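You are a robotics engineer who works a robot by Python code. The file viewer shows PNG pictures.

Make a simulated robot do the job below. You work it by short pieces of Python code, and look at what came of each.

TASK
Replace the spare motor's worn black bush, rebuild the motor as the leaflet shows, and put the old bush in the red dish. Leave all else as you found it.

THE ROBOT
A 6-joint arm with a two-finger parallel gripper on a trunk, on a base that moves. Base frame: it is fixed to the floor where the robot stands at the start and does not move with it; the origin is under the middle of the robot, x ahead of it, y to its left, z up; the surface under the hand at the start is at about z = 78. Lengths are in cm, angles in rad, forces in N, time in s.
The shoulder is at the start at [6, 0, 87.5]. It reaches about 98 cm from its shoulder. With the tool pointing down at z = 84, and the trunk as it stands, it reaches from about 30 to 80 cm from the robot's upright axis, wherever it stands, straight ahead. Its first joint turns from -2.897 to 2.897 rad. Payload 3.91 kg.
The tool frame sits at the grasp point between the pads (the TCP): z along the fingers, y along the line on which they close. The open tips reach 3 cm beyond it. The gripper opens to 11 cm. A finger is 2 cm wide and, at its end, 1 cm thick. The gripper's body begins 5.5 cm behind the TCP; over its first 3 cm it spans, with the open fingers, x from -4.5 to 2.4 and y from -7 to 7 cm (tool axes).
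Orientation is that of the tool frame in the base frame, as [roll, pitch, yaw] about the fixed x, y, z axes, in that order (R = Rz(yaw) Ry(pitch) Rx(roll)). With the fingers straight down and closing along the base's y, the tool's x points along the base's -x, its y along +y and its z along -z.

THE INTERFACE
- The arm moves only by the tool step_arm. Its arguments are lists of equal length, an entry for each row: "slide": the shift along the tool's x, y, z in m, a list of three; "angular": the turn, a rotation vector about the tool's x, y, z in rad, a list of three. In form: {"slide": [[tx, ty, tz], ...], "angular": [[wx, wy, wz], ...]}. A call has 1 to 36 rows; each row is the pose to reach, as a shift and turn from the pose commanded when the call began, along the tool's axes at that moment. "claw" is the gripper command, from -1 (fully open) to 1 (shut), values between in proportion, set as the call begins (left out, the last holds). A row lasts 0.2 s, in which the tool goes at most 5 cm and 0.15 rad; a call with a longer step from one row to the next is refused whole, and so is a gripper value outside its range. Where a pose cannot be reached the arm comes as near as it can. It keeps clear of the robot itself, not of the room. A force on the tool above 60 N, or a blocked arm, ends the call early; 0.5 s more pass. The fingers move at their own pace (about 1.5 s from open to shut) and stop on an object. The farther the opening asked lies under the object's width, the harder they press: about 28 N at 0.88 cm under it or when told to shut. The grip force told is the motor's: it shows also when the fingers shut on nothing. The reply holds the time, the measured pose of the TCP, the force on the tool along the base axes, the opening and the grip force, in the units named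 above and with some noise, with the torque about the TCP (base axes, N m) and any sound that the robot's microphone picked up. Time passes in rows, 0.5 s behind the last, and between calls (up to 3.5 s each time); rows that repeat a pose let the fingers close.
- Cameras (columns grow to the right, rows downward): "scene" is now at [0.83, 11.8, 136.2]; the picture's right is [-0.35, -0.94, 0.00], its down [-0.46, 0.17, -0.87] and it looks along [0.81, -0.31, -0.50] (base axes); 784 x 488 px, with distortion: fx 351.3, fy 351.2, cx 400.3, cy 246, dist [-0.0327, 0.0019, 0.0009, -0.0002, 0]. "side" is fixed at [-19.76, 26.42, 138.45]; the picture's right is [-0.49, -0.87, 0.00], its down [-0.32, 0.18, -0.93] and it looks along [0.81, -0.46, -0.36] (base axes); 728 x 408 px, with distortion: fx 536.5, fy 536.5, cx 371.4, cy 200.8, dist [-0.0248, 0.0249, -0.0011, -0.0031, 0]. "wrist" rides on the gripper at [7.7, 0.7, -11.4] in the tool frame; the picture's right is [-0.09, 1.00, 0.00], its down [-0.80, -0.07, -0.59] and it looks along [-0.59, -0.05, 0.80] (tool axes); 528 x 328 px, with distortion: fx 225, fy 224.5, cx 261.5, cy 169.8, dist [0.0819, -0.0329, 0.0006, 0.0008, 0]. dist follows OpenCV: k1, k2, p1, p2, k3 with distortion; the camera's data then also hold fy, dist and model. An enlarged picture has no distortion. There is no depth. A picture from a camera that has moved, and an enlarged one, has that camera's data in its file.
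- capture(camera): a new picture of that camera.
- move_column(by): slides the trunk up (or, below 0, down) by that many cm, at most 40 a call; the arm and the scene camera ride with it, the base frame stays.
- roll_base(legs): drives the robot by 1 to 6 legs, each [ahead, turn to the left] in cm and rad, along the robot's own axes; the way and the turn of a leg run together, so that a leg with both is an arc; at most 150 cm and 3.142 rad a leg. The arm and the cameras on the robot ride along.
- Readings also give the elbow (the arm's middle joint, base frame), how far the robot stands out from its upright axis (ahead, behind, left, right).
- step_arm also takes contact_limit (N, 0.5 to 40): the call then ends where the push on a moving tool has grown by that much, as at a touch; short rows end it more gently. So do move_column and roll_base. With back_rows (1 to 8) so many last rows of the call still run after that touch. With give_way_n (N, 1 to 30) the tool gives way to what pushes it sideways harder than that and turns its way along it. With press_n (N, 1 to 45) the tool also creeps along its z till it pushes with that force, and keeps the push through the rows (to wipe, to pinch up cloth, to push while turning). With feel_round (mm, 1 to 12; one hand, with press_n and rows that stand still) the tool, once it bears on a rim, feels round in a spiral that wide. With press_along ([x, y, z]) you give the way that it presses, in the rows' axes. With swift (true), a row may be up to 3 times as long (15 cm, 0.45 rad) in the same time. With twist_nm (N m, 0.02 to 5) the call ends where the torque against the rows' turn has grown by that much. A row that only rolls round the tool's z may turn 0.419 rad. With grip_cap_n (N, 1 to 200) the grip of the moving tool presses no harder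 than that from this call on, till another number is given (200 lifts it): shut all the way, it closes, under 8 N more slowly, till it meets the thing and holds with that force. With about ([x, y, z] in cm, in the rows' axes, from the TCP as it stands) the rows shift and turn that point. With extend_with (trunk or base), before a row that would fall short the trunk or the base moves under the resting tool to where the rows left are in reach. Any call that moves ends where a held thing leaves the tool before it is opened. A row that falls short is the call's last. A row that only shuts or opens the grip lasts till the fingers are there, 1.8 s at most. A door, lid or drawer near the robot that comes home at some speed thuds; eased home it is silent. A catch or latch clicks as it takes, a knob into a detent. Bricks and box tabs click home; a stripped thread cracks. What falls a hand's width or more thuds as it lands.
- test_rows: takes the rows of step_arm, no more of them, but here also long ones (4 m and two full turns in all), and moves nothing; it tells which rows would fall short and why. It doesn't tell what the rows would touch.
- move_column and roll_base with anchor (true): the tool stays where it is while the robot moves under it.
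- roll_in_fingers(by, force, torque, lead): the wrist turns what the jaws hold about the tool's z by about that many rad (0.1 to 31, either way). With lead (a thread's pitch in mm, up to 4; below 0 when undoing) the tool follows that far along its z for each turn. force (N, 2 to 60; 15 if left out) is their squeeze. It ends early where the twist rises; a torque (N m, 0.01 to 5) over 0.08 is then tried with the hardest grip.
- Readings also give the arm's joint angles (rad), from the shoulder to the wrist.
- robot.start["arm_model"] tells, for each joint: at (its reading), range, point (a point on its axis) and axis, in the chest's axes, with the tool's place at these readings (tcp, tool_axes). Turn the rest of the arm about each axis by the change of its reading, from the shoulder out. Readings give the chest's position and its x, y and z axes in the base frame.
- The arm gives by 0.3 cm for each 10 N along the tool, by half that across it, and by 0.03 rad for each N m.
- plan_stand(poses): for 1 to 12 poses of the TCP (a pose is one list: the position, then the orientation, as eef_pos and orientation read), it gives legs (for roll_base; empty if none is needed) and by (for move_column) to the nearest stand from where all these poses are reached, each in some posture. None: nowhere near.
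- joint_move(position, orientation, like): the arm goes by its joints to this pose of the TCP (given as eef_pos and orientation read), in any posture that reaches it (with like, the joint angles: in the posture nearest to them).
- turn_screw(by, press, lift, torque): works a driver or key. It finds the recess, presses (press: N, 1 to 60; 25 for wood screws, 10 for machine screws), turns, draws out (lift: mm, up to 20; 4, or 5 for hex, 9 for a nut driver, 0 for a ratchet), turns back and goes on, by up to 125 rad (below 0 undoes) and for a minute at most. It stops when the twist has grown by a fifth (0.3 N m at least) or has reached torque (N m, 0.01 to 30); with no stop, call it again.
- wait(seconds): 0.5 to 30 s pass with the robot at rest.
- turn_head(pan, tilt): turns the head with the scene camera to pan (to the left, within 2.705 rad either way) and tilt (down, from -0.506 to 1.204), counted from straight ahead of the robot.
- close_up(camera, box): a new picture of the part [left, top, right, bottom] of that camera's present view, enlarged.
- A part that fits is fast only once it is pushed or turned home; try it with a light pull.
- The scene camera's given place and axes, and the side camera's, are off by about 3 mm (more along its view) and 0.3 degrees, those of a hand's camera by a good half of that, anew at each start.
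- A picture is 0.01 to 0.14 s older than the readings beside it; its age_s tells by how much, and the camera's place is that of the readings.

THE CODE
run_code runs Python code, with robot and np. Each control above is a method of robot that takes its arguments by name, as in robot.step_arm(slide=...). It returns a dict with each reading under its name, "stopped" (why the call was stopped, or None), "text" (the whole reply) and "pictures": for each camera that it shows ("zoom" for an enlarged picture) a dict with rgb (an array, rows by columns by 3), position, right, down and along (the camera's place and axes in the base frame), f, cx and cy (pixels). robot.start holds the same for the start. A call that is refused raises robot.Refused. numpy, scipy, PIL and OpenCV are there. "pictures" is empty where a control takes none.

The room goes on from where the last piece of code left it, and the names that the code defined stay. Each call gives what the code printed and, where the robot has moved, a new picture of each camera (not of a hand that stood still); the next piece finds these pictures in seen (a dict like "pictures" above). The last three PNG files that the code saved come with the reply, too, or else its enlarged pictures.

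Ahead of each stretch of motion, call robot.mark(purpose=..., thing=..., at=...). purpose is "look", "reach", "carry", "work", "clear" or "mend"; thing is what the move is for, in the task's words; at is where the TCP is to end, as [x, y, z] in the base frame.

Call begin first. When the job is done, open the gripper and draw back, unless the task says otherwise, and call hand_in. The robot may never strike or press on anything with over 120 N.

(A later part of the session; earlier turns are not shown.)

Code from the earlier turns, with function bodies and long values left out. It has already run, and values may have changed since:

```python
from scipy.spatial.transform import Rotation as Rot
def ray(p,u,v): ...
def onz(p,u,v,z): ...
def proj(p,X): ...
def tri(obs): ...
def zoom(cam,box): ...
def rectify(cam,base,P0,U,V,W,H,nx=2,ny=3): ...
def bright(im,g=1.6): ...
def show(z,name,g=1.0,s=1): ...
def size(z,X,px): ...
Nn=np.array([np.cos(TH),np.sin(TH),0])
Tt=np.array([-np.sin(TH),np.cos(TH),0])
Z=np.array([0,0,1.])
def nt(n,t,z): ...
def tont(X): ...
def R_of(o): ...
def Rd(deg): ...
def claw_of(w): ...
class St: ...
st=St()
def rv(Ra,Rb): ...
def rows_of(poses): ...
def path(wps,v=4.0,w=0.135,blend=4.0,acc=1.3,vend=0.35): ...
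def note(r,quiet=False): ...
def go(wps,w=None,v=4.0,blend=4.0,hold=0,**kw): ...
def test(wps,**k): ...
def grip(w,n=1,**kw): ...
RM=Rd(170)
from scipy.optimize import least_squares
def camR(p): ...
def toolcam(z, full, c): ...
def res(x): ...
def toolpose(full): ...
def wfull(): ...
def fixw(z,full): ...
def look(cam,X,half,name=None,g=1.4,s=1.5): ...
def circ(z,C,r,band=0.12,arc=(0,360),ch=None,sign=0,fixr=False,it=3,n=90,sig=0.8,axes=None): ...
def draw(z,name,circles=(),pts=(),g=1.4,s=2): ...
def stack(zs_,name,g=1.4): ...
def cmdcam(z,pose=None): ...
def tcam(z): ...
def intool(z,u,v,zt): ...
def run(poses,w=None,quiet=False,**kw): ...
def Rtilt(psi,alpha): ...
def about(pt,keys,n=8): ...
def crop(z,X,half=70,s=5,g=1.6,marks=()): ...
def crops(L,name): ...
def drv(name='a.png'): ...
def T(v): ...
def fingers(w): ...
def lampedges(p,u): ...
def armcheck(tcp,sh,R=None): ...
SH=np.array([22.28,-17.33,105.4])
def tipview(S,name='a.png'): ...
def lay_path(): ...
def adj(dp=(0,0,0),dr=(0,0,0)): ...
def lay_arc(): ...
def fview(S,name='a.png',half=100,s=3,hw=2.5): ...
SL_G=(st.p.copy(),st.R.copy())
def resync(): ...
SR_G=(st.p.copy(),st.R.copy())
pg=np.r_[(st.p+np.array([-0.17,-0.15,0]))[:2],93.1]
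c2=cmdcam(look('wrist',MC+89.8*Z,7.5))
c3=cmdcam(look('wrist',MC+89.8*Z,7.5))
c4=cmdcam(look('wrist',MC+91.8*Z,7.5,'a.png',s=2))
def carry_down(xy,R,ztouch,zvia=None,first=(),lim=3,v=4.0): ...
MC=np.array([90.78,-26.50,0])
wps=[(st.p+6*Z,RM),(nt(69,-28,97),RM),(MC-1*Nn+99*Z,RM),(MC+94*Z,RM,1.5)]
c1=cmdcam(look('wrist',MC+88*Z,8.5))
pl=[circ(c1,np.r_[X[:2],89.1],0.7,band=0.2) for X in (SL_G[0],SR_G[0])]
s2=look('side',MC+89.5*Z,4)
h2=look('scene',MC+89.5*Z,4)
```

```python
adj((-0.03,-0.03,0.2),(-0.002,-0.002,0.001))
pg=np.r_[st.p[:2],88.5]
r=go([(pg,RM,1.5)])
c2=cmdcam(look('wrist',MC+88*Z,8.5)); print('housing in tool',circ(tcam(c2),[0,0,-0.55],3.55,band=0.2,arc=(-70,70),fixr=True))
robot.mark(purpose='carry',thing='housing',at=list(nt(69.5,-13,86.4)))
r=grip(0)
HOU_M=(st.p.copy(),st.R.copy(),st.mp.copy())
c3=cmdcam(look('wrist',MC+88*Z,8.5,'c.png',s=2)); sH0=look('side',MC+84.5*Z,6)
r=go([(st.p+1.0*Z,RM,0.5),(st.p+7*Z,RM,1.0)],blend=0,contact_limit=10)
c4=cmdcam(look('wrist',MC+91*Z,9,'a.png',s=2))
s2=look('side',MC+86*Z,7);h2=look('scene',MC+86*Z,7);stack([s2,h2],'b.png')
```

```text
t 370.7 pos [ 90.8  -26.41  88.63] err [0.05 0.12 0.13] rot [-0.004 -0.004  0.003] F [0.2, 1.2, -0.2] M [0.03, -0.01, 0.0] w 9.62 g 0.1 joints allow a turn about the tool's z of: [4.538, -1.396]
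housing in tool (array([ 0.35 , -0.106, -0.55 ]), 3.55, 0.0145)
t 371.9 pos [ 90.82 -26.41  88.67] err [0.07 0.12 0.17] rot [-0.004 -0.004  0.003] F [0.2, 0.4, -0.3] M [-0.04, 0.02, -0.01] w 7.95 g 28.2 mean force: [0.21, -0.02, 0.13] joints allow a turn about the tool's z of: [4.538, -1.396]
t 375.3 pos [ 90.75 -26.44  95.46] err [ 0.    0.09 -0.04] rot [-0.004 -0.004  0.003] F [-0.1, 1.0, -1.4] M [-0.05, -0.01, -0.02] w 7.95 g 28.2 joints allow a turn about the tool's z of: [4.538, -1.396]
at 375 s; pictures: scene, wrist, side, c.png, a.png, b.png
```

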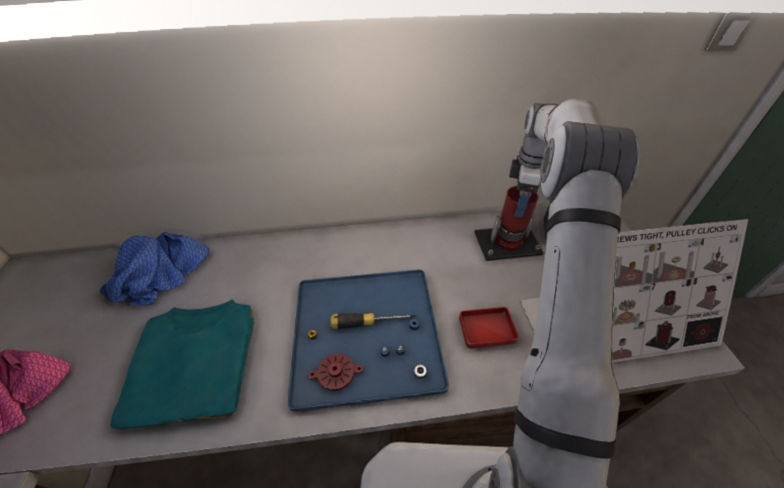

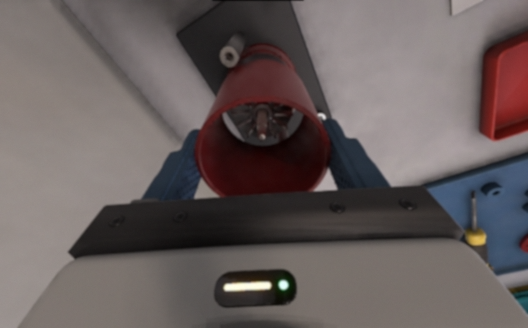

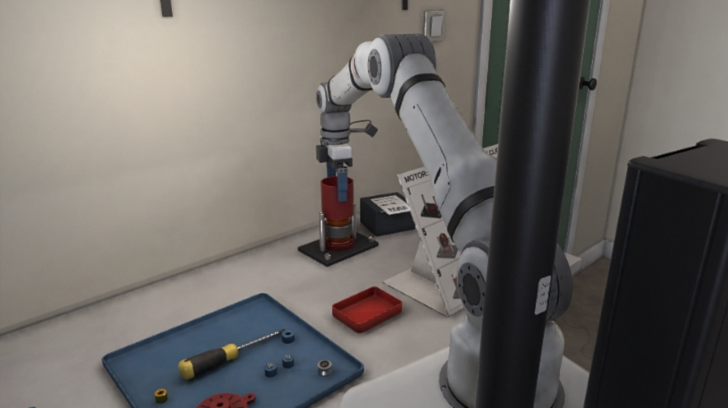

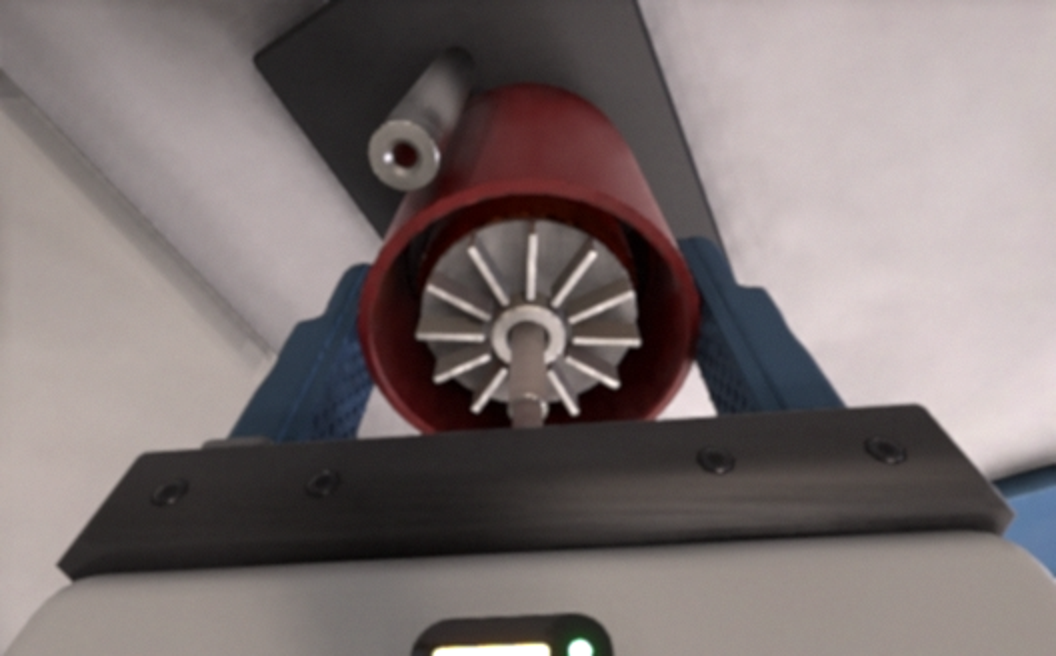

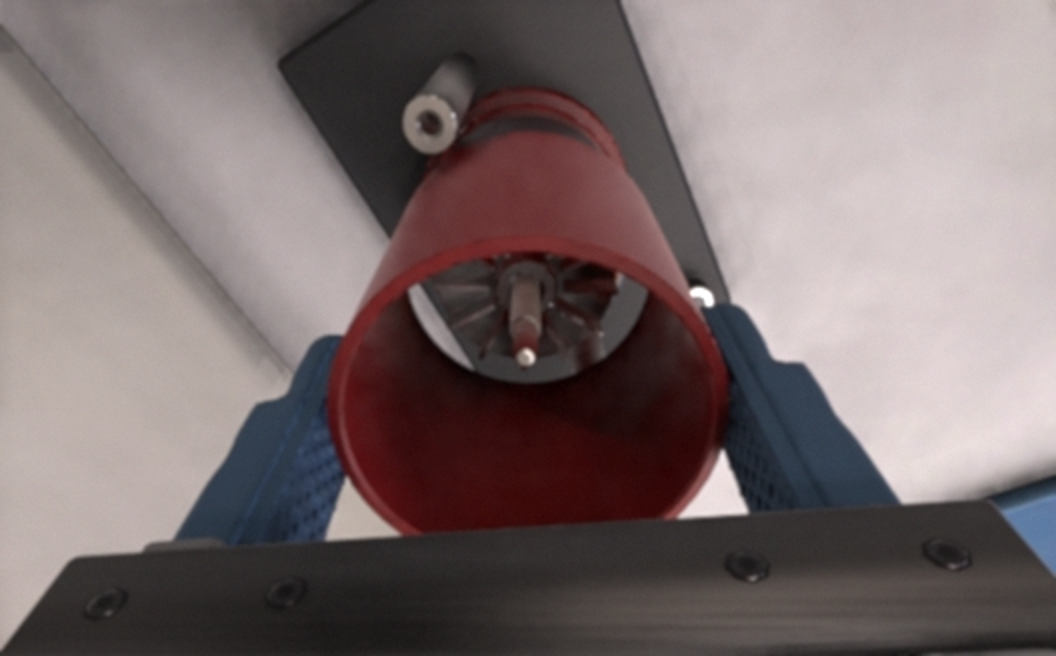

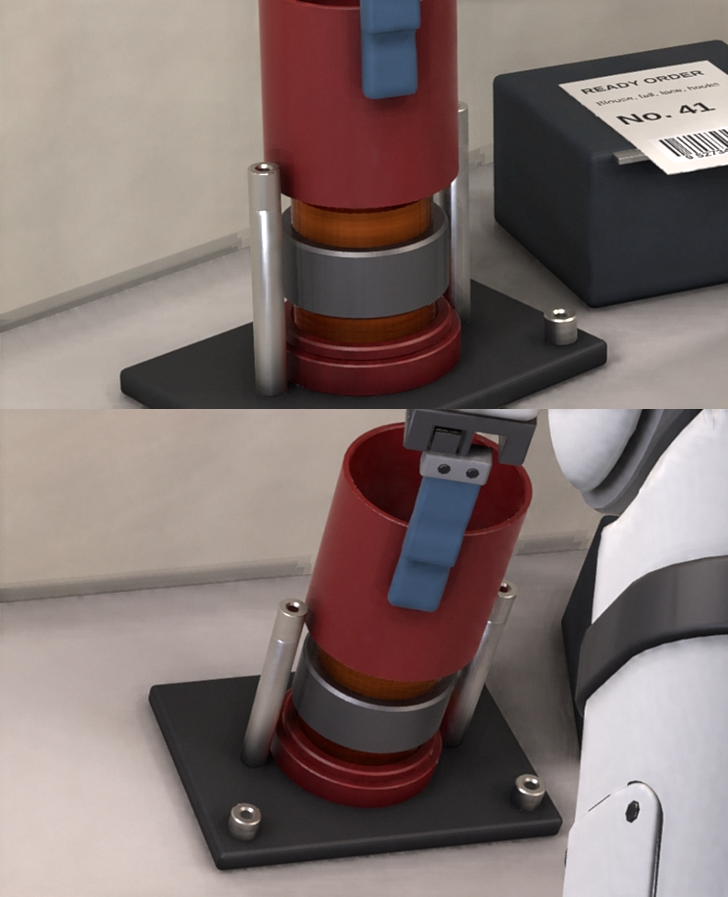

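```python
xy=nt(69.3,-13.5,0)
wps=[(np.r_[st.p[:2],104],RM,2.5),(nt(76,-33,103),RM),(xy+93*Z,RM),(xy+87.3*Z,RM,2.0)]
print([armcheck(p,SH) for p,R in path(wps,blend=2)[3::3]])
r=go(wps,blend=2.2)
r=go([(xy+85.5*Z,RM,0.25)],contact_limit=3)
HOU_T=(st.p.copy(),st.R.copy(),st.mp.copy())
s2=look('side',MC+86*Z,7);h2=look('scene',MC+86*Z,7);stack([s2,h2],'b.png')
```

```text
['d 71.1 elbow z 129.9 lamp 6.3 easel 21.3', 'd 64.5 elbow z 135.6 lamp 4.3 easel 22.4', 'd 58.4 elbow z 137.8 lamp 5.5 easel 22.8', 'd 54.2 elbow z 137.8 lamp 7.6 easel 26.2', 'd 52.8 elbow z 136.1 lamp 7.5 easel 27.1']
t 379.6 pos [70.35  3.58 87.29] err [-0.155 -0.132 -0.01 ] rot [-0.004 -0.004  0.003] F [-0.1, 0.1, -1.9] M [0.03, -0.03, 0.01] w 7.95 g 27.7 joints allow a turn about the tool's z of: [4.014, -1.92]
t 381.4 pos [70.44  3.8  86.47] err [-0.065  0.088  0.003] rot [-0.004 -0.004  0.003] F [0.0, -0.3, -1.1] M [0.02, 0.01, 0.03] w 7.95 g 28.1 joints allow a turn about the tool's z of: [4.014, -1.92] stopped in row 6: the force on the tool changed by as much as was asked; the commanded pose now lies on the row's line, as far along as the tool got
cmd now [70.505  3.712 86.467]
at 381 s; pictures: scene, wrist, side, b.png
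```

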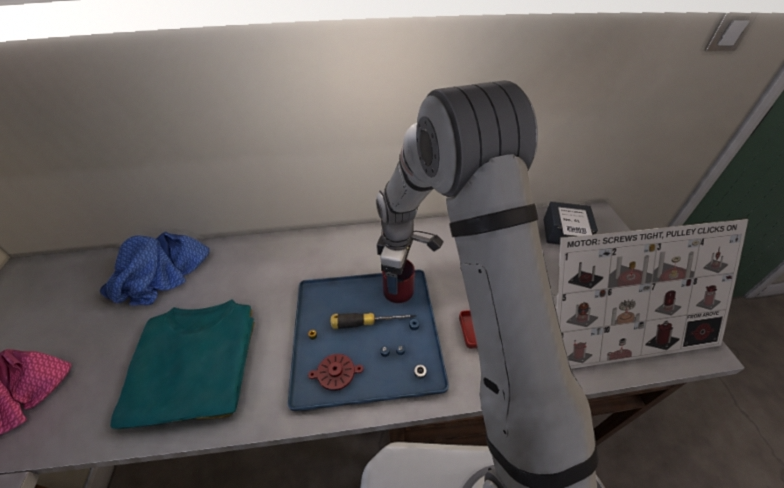

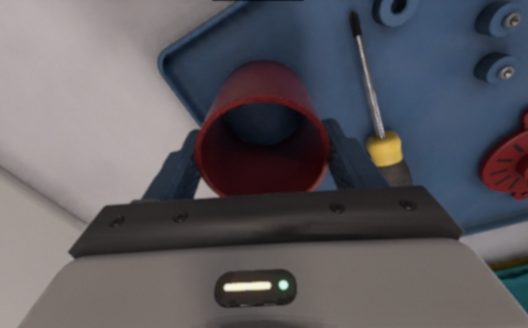

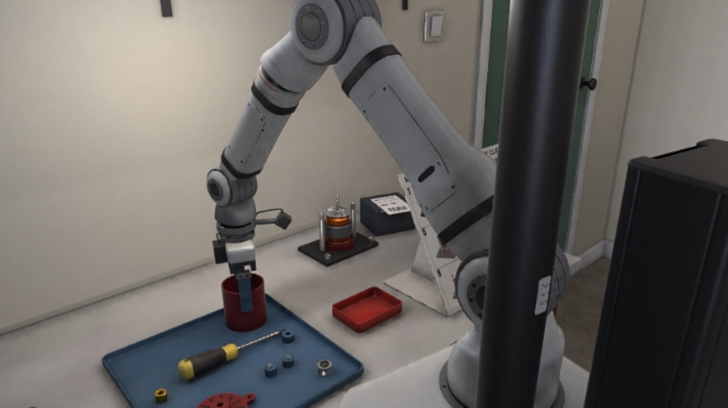

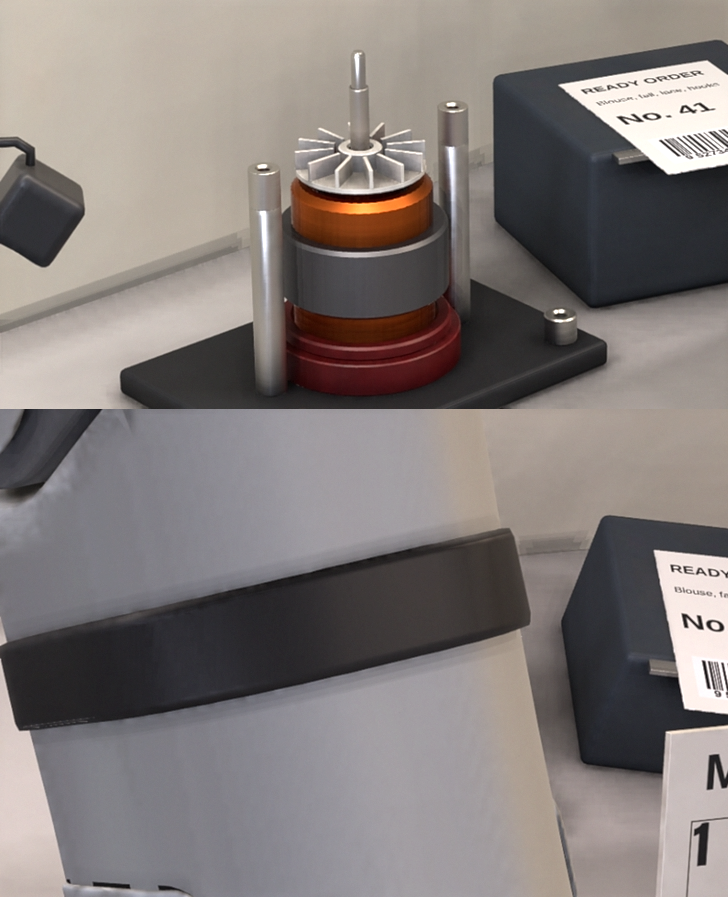

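```python
sa=look('side',MC+88.8*Z,4); sb=look('side',MC+82.5*Z,4)
show(sa,'a.png',1.3,2); show(sb,'b.png',1.3,2)
```

```text
at 381 s; pictures: a.png, b.png
```

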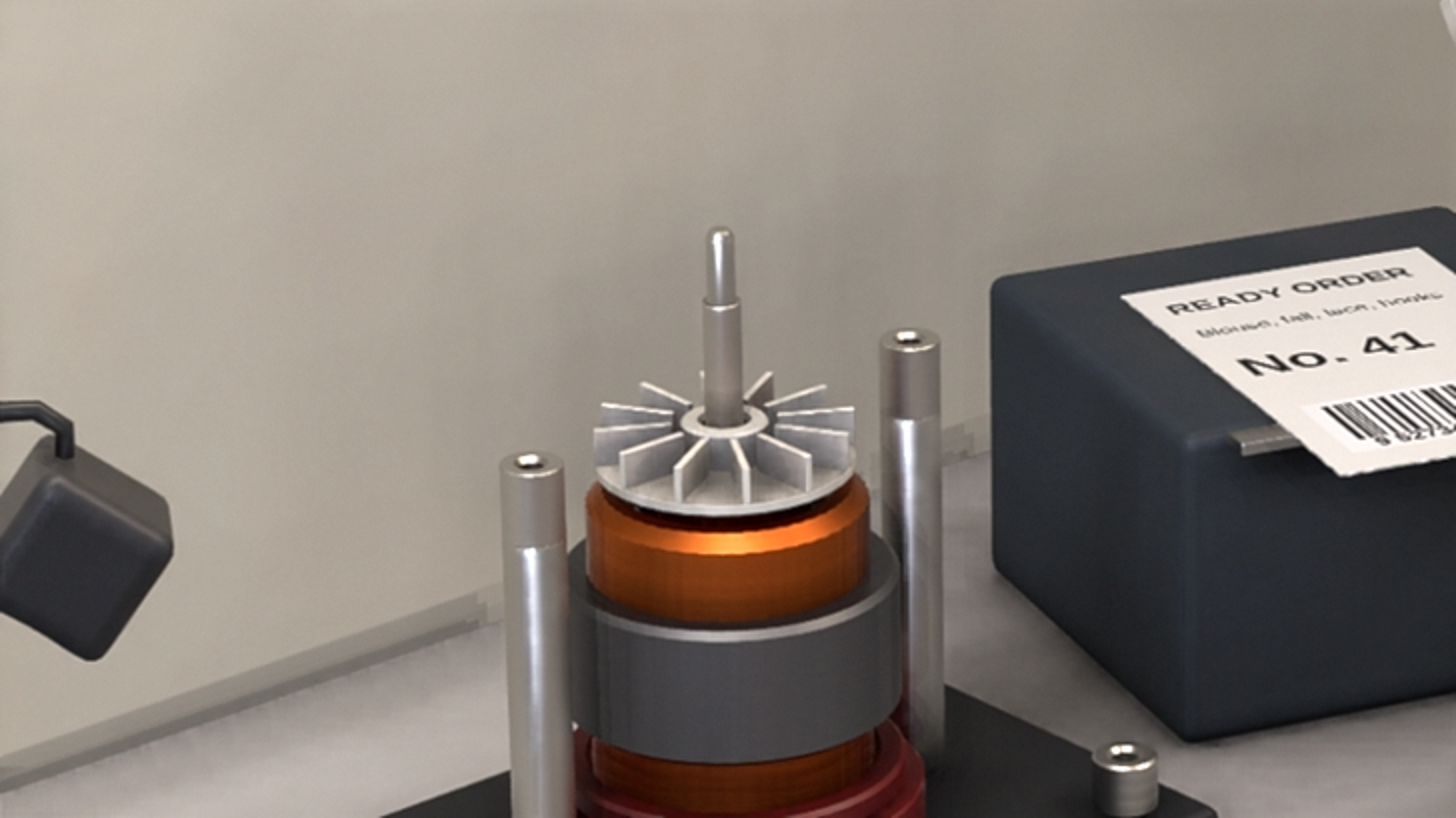

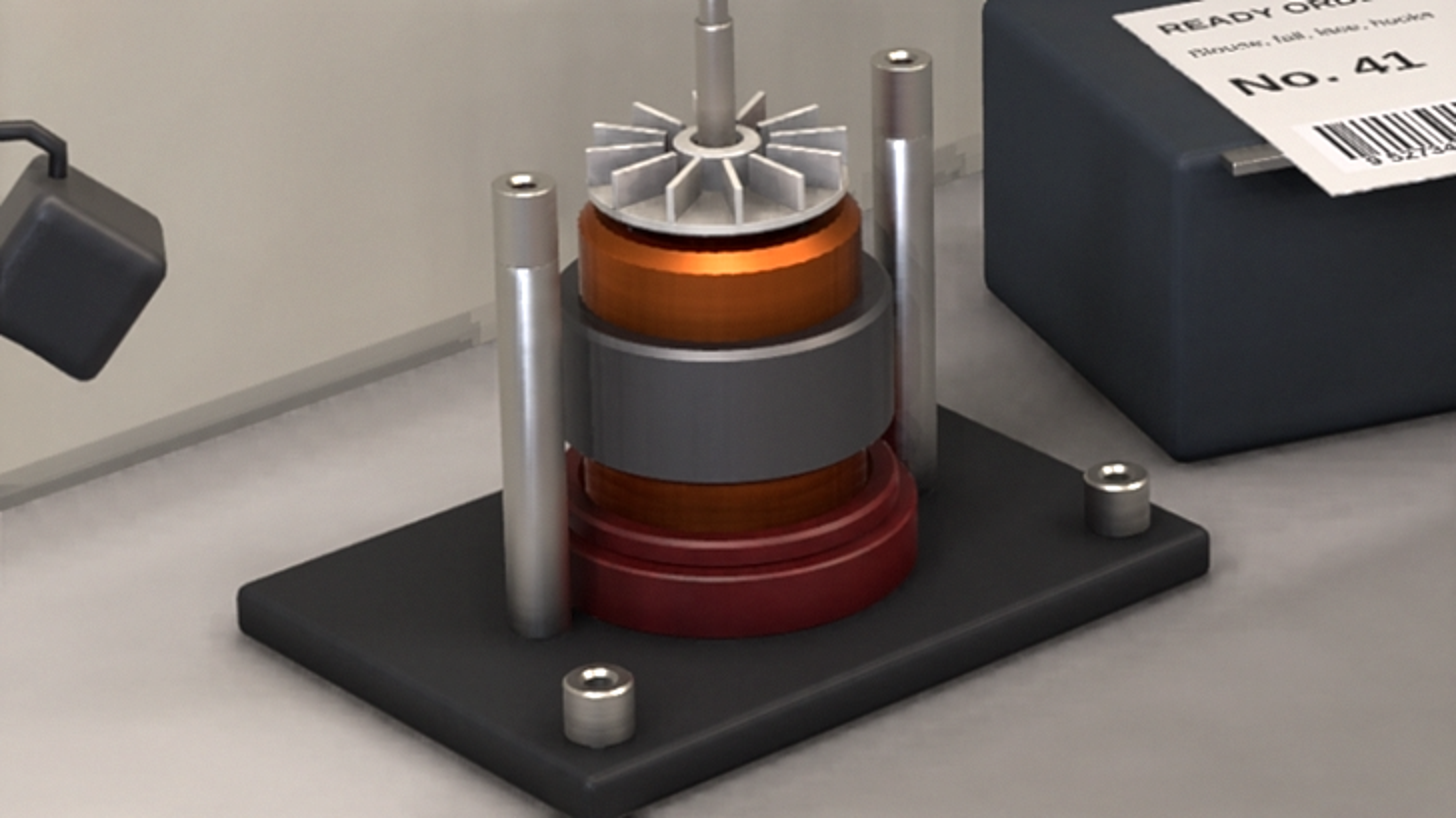

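```python
pdir=np.array([np.cos(np.radians(103.3)),np.sin(np.radians(103.3)),0])
PL=MC+5.03*pdir+89.1*Z; PR=MC-5.03*pdir+89.1*Z
def px2(u,v): return ((u+.5)/2-.5,(v+.5)/2-.5)
def sfix(z,d): q={k:v for k,v in z.items() if k!='ov'}; q['position']=np.array(z['position'])+d[0]*np.array(z['right'])+d[1]*np.array(z['down']); return q
s=least_squares(lambda d:np.r_[proj(sfix(sa,d),PL)-px2(531,462),proj(sfix(sa,d),PR)-px2(909,338)],[0,0]);print(s.x,s.fun); SD=s.x
SA=sfix(sa,SD);SB=sfix(sb,SD)
vd=(MC-SA['position'])*[1,1,0]; vd/=np.linalg.norm(vd); rt=np.array([vd[1],-vd[0],0])
def hz(z,u,v,r=0,C=None):
    C=MC if C is None else C
    o,d=ray(z,*px2(u,v)); X=o+d*((C-r*vd-o)@vd)/(d@vd); return round(X[2],2),round((X-C)@rt,2)
print('shaft top',hz(SA,721,229),'step',hz(SA,722,300),'hub top',hz(SA,724,421))
print('fan r',hz(SA,596,465),hz(SA,857,458),'fan bottom',hz(SA,727,517,2.7),'copper r',hz(SA,586,510),hz(SA,870,500),'copper top',hz(SA,727,530,2.6),hz(SA,727,553,2.95))
print('core r',hz(SB,893,350),'core top',hz(SB,725,358,3.5),'core bottom',hz(SB,725,483,3.5),'bell rim',hz(SB,725,540,3.4),'shoulder',hz(SB,725,575,4),'plate',hz(SB,725,637,4),'bell r',hz(SB,918,530),hz(SB,901,490))
print('shaft d',hz(SA,703,360),hz(SA,742,360),hz(SA,707,270),hz(SA,736,270))
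```

```text
[ 0.073 -0.06 ] [-0.688  0.26   0.722 -0.273]
shaft top (np.float64(92.81), np.float64(0.01)) step (np.float64(91.27), np.float64(-0.0)) hub top (np.float64(88.61), np.float64(-0.02))
fan r (np.float64(87.71), np.float64(-2.67)) (np.float64(87.71), np.float64(2.69)) fan bottom (np.float64(87.62), np.float64(-0.01)) copper r (np.float64(86.71), np.float64(-2.9)) (np.float64(86.77), np.float64(2.94)) copper top (np.float64(87.29), np.float64(-0.02)) (np.float64(86.94), np.float64(-0.03))
core r (np.float64(83.81), np.float64(3.53)) core top (np.float64(85.3), np.float64(0.04)) core bottom (np.float64(82.51), np.float64(-0.02)) bell rim (np.float64(81.18), np.float64(-0.05)) shoulder (np.float64(80.68), np.float64(-0.07)) plate (np.float64(79.28), np.float64(-0.1)) bell r (np.float64(79.65), np.float64(4.01)) (np.float64(80.59), np.float64(3.66))
shaft d (np.float64(89.97), np.float64(-0.42)) (np.float64(89.95), np.float64(0.37)) (np.float64(91.93), np.float64(-0.29)) (np.float64(91.91), np.float64(0.3))
at 381 s; pictures: none, as the robot has not moved
```

```python
def posts(z,zp=89.1):
    """motor centre in the tool frame from both post tops (cmd orientation)"""
    a=circ(z,PL+0,0.65,band=0.35);b=circ(z,PR+0,0.65,band=0.35)
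    o=z['position']; k=10.06/np.linalg.norm(a[0]-b[0]); A=o+(a[0]-o)*k;Bb=o+(b[0]-o)*k
    return (A+Bb)/2,(a[1:],b[1:])
robot.mark(purpose='clear',thing='housing',at=list(st.p+6*Z))
r=grip(9.4)
robot.mark(purpose='reach',thing='fan',at=list(MC+90.5*Z))
r=go([(st.p+7*Z,RM),(nt(78,-36,98.5),RM),(MC+98*Z,RM),(MC+94*Z,RM,1.5)],blend=3)
c1=cmdcam(look('wrist',MC+88*Z,8.5)); pc=posts(c1); print(pc, pc[0]-MC)
print('hub',circ(c1,MC+88.6*Z+(pc[0]-MC-89.1*Z),0.87,band=0.15,arc=(-190,30)))
draw(c1,'a.png')
```

```text
t 382.1 pos [70.23  3.73 86.41] err [-0.275  0.018 -0.057] rot [-0.004 -0.004  0.003] F [1.0, 0.4, 0.1] M [-0.02, 0.02, -0.01] w 9.36 g 0.0 mean force: [-0.05, -0.01, -0.5] joints allow a turn about the tool's z of: [4.014, -1.92]
t 386.3 pos [ 90.62 -26.31  94.04] err [-0.16  0.19  0.04] rot [-0.004 -0.004  0.003] F [0.6, -0.5, 0.6] M [-0.03, 0.01, 0.0] w 9.36 g 0.1 joints allow a turn about the tool's z of: [4.538, -1.396]
(array([ 90.842, -26.666,  88.929]), ((0.248, 0.0171), (0.658, 0.0063))) [ 0.062 -0.166 88.929]
hub (array([ 90.843, -26.611,  88.429]), 0.913, 0.0119)
at 386 s; pictures: scene, wrist, side, a.png
```

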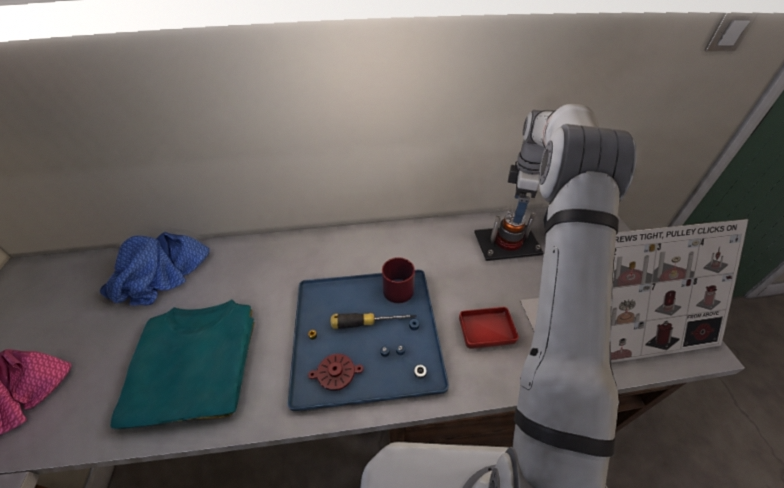

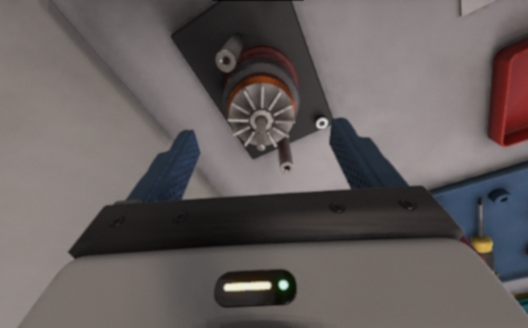

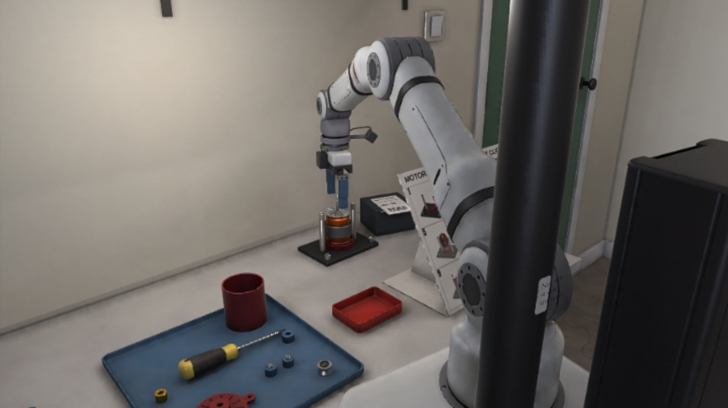

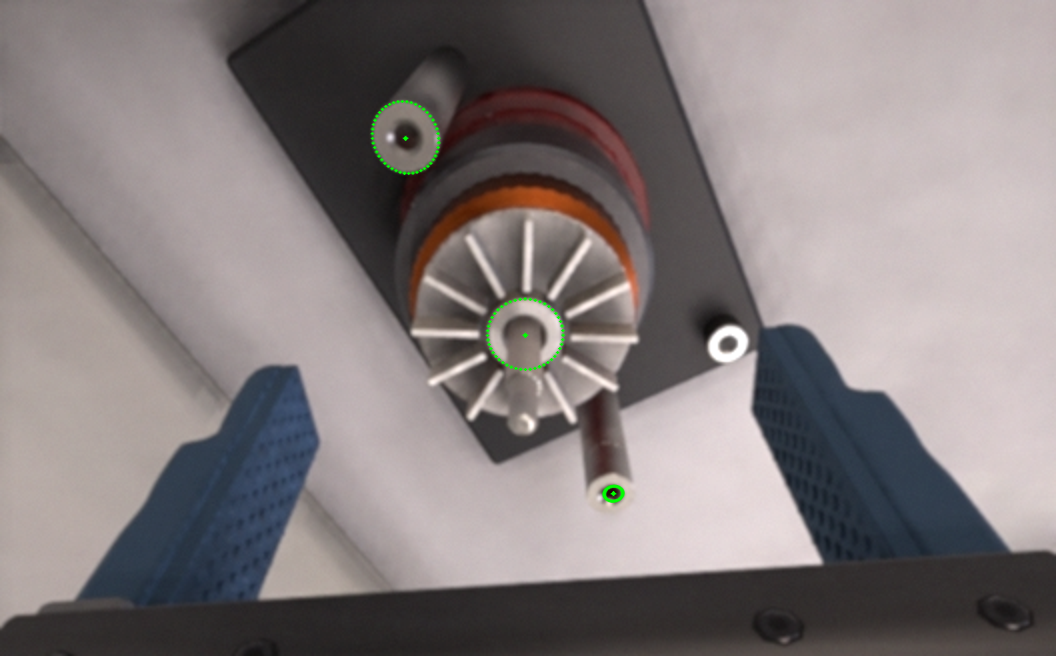

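```python
adj((-0.06,0.12,0.05))
pg=np.r_[MC[:2],90.55]
r=go([(pg,RM,1.2)],w=6.6,contact_limit=5)
c2=cmdcam(look('wrist',MC+88*Z,7)); print('hub in tool',circ(tcam(c2),[0,0,1.95],0.9,band=0.2,arc=(-110,110)))
robot.mark(purpose='carry',thing='fan',at=list(nt(69.3,6.3,81.3)))
r=grip(0,grip_cap_n=14)
FAN_M=(st.p.copy(),st.R.copy(),st.mp.copy())
c3=cmdcam(look('wrist',MC+88*Z,7,'c.png',s=2)); s1=look('side',MC+88.5*Z,4)
r=go([(st.p+1.0*Z,RM,0.5),(st.p+7*Z,RM,1.0)],blend=0,contact_limit=8)
c4=cmdcam(look('wrist',MC+92*Z,7,'a.png',s=2))
s2=look('side',MC+91*Z,6);stack([s1,s2],'b.png')
```

```text
t 388.3 pos [ 90.63 -26.4   90.59] err [-0.15  0.1   0.04] rot [-0.004 -0.004  0.003] F [0.0, -0.4, -0.3] M [-0.02, 0.0, -0.02] w 6.56 g 0.0 joints allow a turn about the tool's z of: [4.538, -1.396]
hub in tool (array([ 0.016, -0.051,  1.95 ]), 0.907, 0.0087)
t 389.6 pos [ 90.64 -26.39  90.58] err [-0.14  0.11  0.03] rot [-0.004 -0.004  0.003] F [0.2, -0.3, -0.2] M [0.0, 0.01, 0.02] w 5.29 g 12.5 mean force: [-0.1, -0.09, -0.06] joints allow a turn about the tool's z of: [4.538, -1.396]
t 392.9 pos [ 90.75 -26.59  97.64] err [-0.03 -0.09  0.09] rot [-0.003 -0.002  0.003] F [1.0, 0.4, -0.6] M [-0.03, -0.01, 0.01] w 5.29 g 12.5 joints allow a turn about the tool's z of: [4.538, -1.396]
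at 393 s; pictures: scene, wrist, side, c.png, a.png, b.png
```

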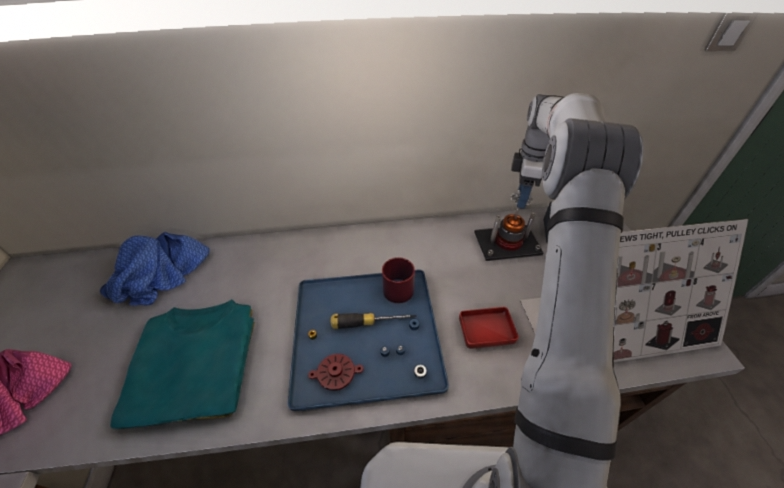

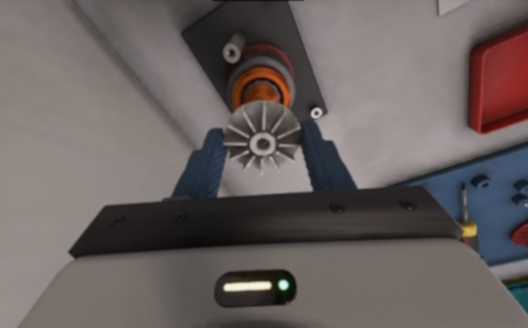

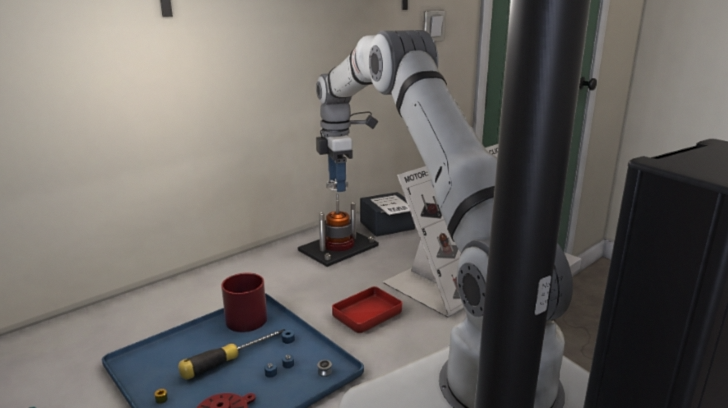

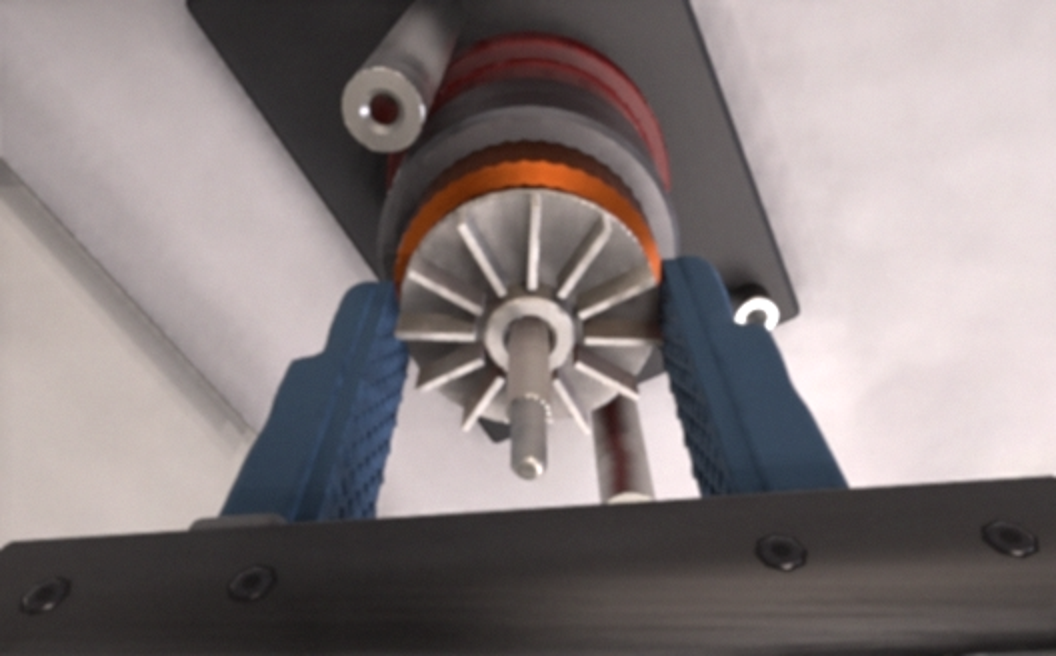

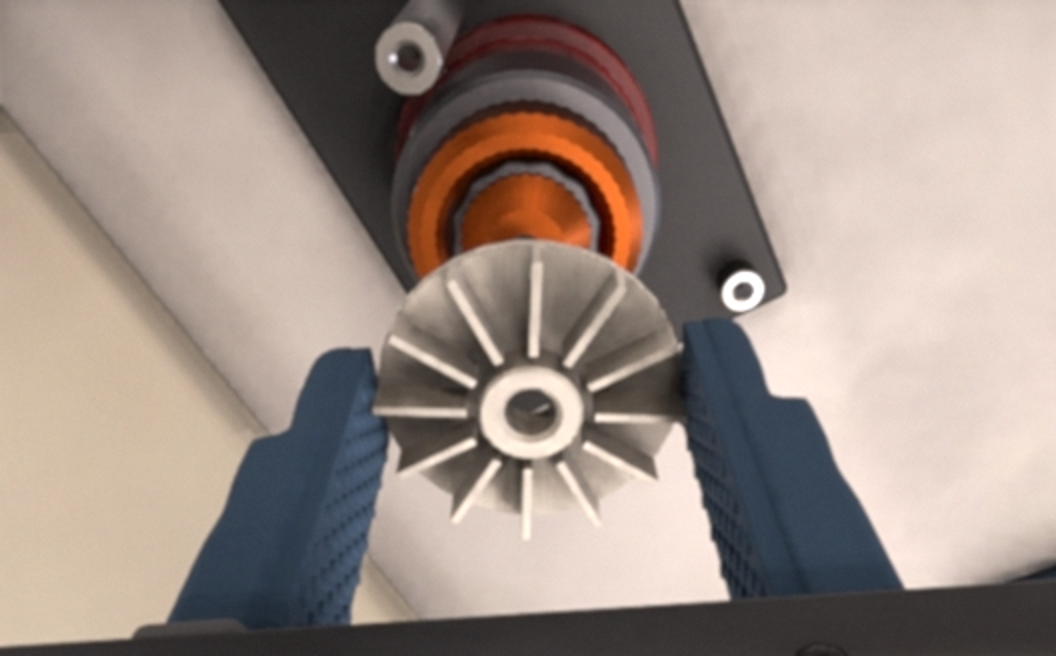

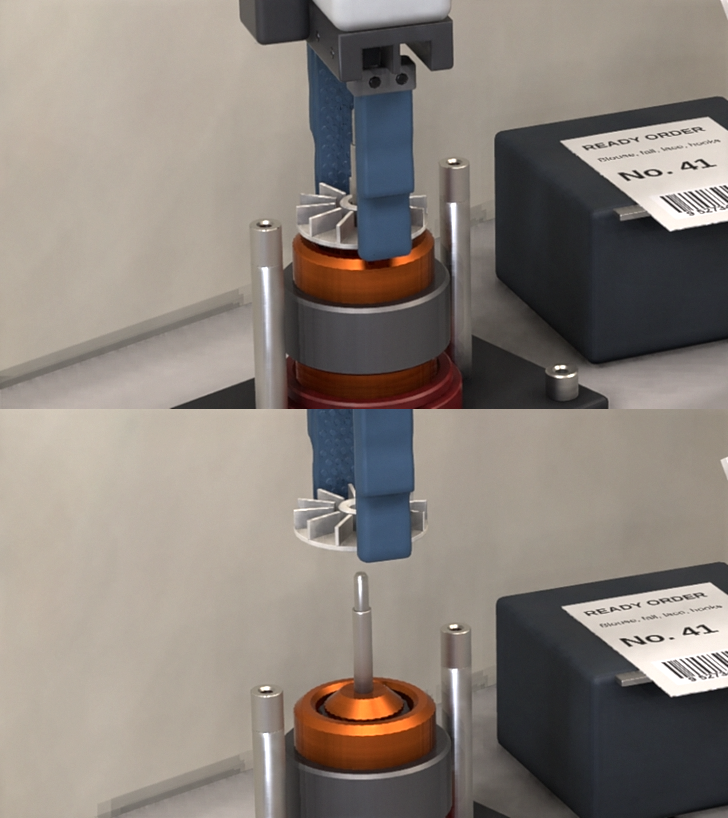

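```python
xy=nt(69.0,6.3,0)
r=go([(nt(77,-32,98),RM),(xy-3*Tt+92*Z,RM),(xy+86*Z,RM),(xy+82.1*Z,RM,2.0)],blend=4)
r=go([(xy+80.6*Z,RM,0.25)],contact_limit=3)
FAN_T=(st.p.copy(),st.R.copy(),st.mp.copy())
s1=look('side',st.p-2*Z,4)
robot.mark(purpose='clear',thing='fan',at=list(st.p+6*Z))
r=grip(6.5,grip_cap_n=200)
c2=cmdcam(look('wrist',st.p-2*Z,6)); print('hub in tool',circ(tcam(c2),[0,0,1.95],0.9,band=0.2))
show(s1,'b.png',1.4)
```

```text
t 397.4 pos [65.44 22.73 81.88] err [ 0.029 -0.118 -0.22 ] rot [-0.004 -0.004  0.003] F [-0.1, 0.1, 0.9] M [0.03, -0.01, 0.03] w 5.29 g 12.8 joints allow a turn about the tool's z of: [3.665, -2.269]
t 398.8 pos [65.29 22.67 81.43] err [-0.121 -0.178  0.005] rot [-0.003 -0.002  0.003] F [0.0, -0.7, 1.3] M [-0.03, 0.01, -0.01] w 5.29 g 12.2 joints allow a turn about the tool's z of: [3.665, -2.269] stopped in row 4: the force on the tool changed by as much as was asked; the commanded pose now lies on the row's line, as far along as the tool got
cmd now [65.411 22.848 81.425]
t 399.5 pos [65.31 22.67 81.43] err [-0.101 -0.178  0.005] rot [-0.003 -0.002  0.005] F [0.0, -0.3, 0.3] M [0.03, 0.02, -0.02] w 6.49 g 0.1 mean force: [0.04, -0.21, 0.88] joints allow a turn about the tool's z of: [3.665, -2.269]
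hub in tool (array([ 0.118, -0.006,  1.95 ]), 0.891, 0.0082)
at 400 s; pictures: scene, wrist, side, b.png
```

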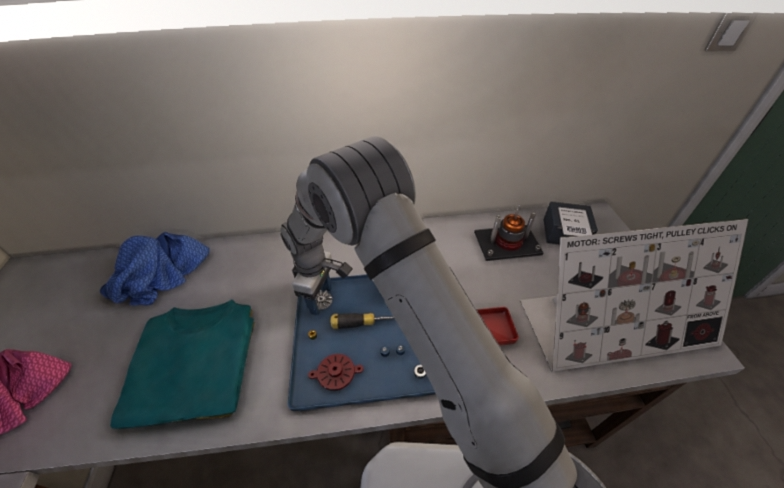

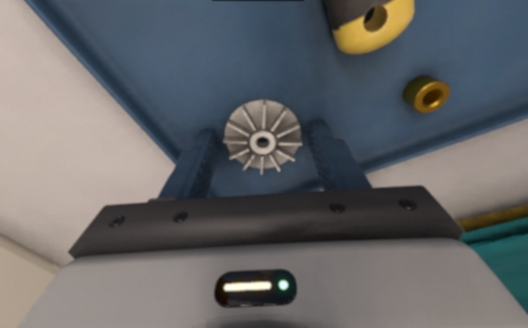

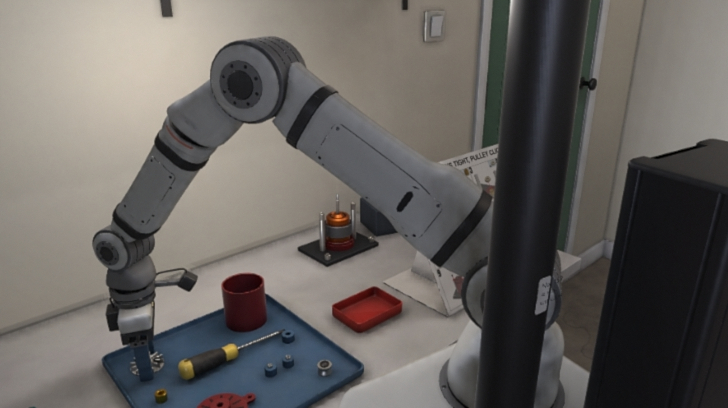

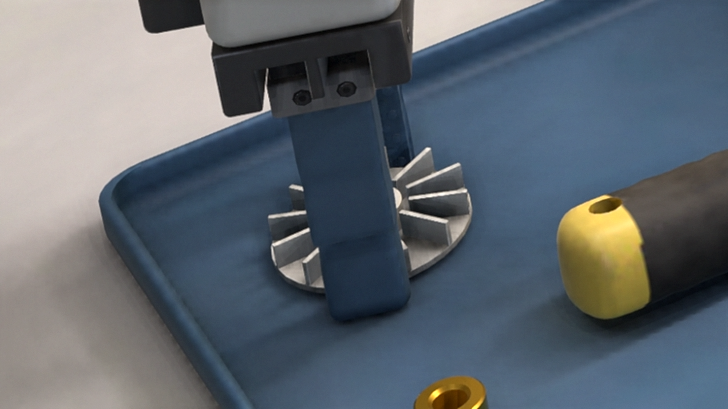

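```python
wz=cmdcam(look('wrist',[55.4,22.1,79.9],2.5)); print('new bush',circ(wz,[55.4,22.1,79.95],0.9,band=0.3)); draw(wz,'c.png')
robot.mark(purpose='reach',thing='stator',at=list(MC+88.5*Z))
r=go([(st.p+8*Z,RM),(nt(71,-6,95),RM),(nt(79,-37,98.5),RM),(MC+98*Z,RM),(MC+94*Z,RM,1.5)],blend=4,w=7.4)
c1=cmdcam(look('wrist',MC+88*Z,8.5)); pc=posts(c1); print(pc, pc[0]-MC)
print('copper',circ(c1,MC+86.95*Z+(pc[0]-MC-89.1*Z),2.93,band=0.15,arc=(-10,170)))
draw(c1,'a.png')
```

```text
new bush (array([55.345, 22.227, 79.95 ]), 0.897, 0.005)
t 404.4 pos [ 90.77 -26.46  94.07] err [-0.01  0.04  0.07] rot [-0.003  0.001  0.003] F [0.6, -0.9, 0.9] M [-0.01, 0.02, -0.01] w 7.37 g 0.1 joints allow a turn about the tool's z of: [4.538, -1.396]
(array([ 90.78 , -26.494,  89.08 ]), ((0.267, 0.0251), (0.663, 0.007))) [-0.     0.006 89.08 ]
copper (array([ 90.804, -26.469,  86.93 ]), 2.908, 0.0147)
at 404 s; pictures: scene, wrist, side, c.png, a.png
```

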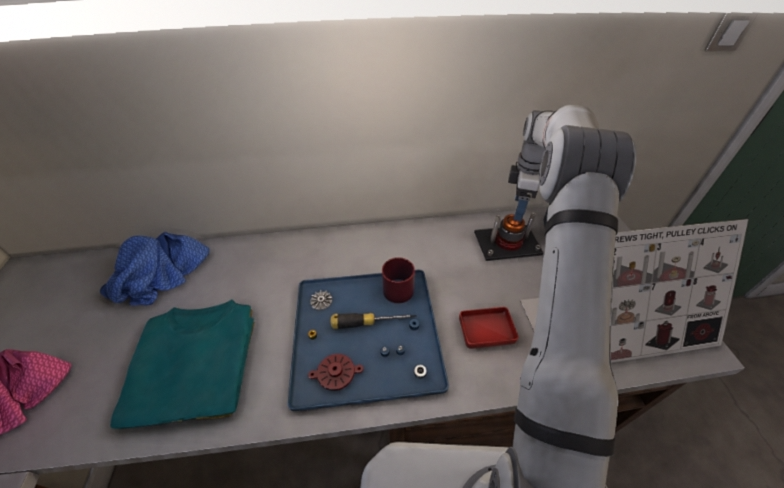

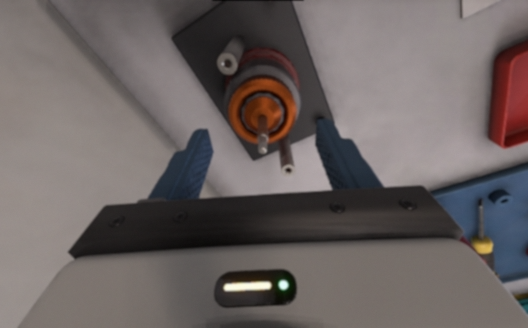

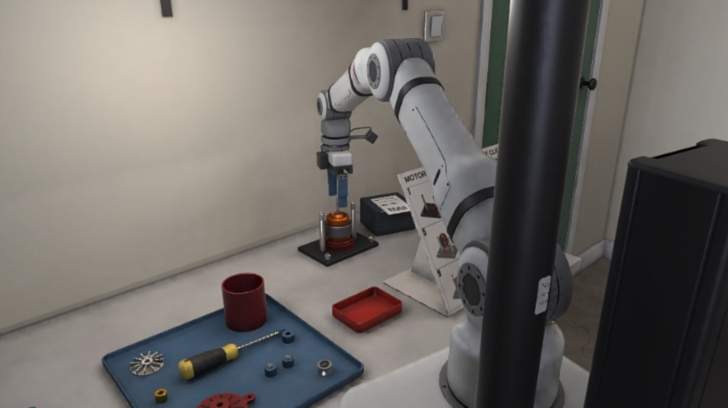

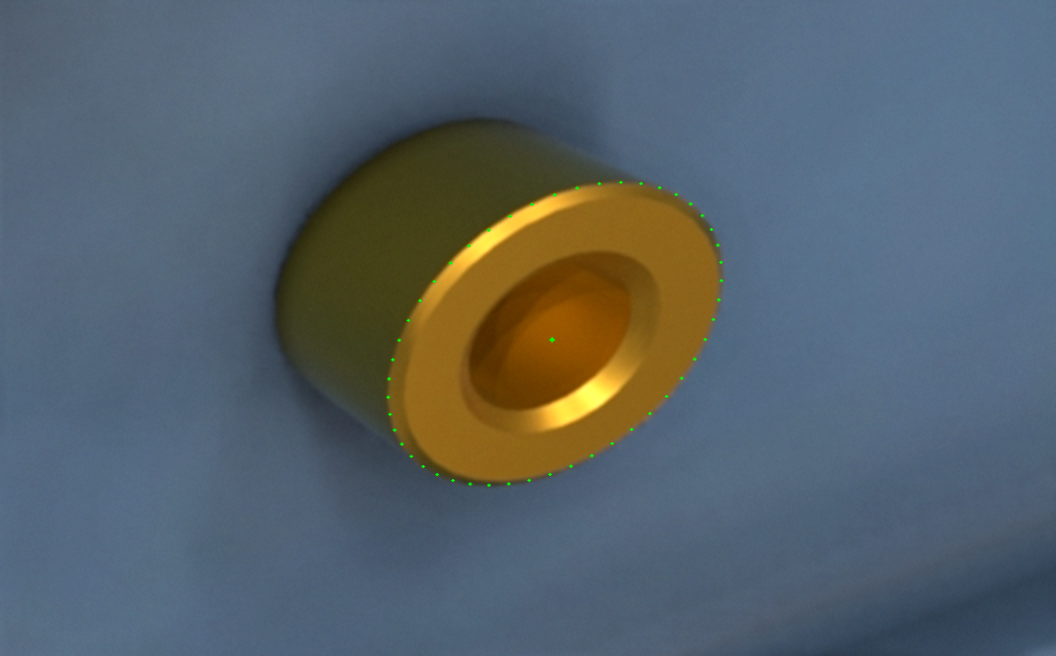

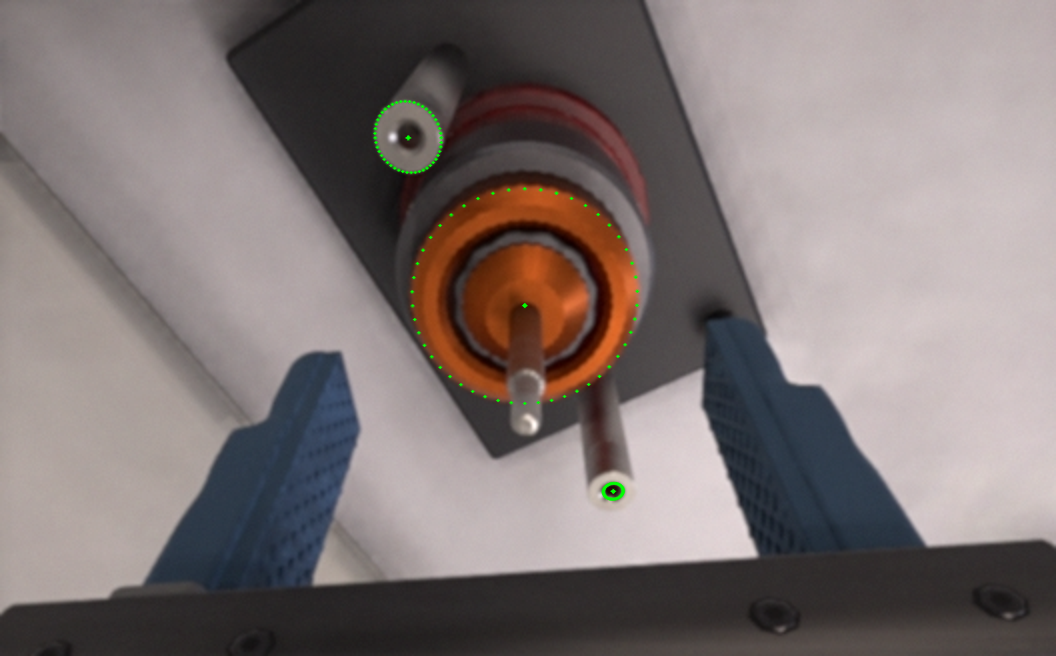

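```python
BUSH=np.array([55.33,22.15,79.95])
r=go([(MC+90*Z,RM,1.5),(MC+88.55*Z,RM,0.6)],blend=0,contact_limit=5)
robot.mark(purpose='carry',thing='stator',at=list(nt(69.3,-3.5,86.5)))
r=grip(0)
STA_M=(st.p.copy(),st.R.copy(),st.mp.copy())
c3=cmdcam(look('wrist',MC+86*Z,7,'c.png',s=2)); s1=look('side',MC+86*Z,7)
r=go([(st.p+1.0*Z,RM,0.5),(st.p+7.5*Z,RM,1.0)],blend=0,contact_limit=14)
c4=cmdcam(look('wrist',MC+90*Z,8,'a.png',s=2))
s2=look('side',MC+86*Z,7);stack([s1,s2],'b.png')
```

```text
t 406.9 pos [ 90.85 -26.57  88.73] err [ 0.07 -0.07  0.18] rot [-0.003  0.001  0.002] F [-1.2, -0.5, -0.5] M [0.0, 0.01, -0.01] w 7.37 g 0.0 joints allow a turn about the tool's z of: [4.538, -1.396]
t 408.5 pos [ 90.88 -26.57  88.71] err [ 0.1  -0.07  0.16] rot [-0.003  0.003  0.002] F [-1.2, -0.1, -0.3] M [0.0, 0.04, 0.02] w 5.83 g 27.8 mean force: [-0.64, -0.34, 0.12] joints allow a turn about the tool's z of: [4.538, -1.396]
t 412.1 pos [ 90.82 -26.54  96.38] err [ 0.04 -0.04  0.33] rot [-0.003  0.003  0.002] F [0.1, -0.4, -5.0] M [0.04, -0.02, 0.0] w 5.81 g 28.5 joints allow a turn about the tool's z of: [4.538, -1.396]
at 412 s; pictures: scene, wrist, side, c.png, a.png, b.png
```

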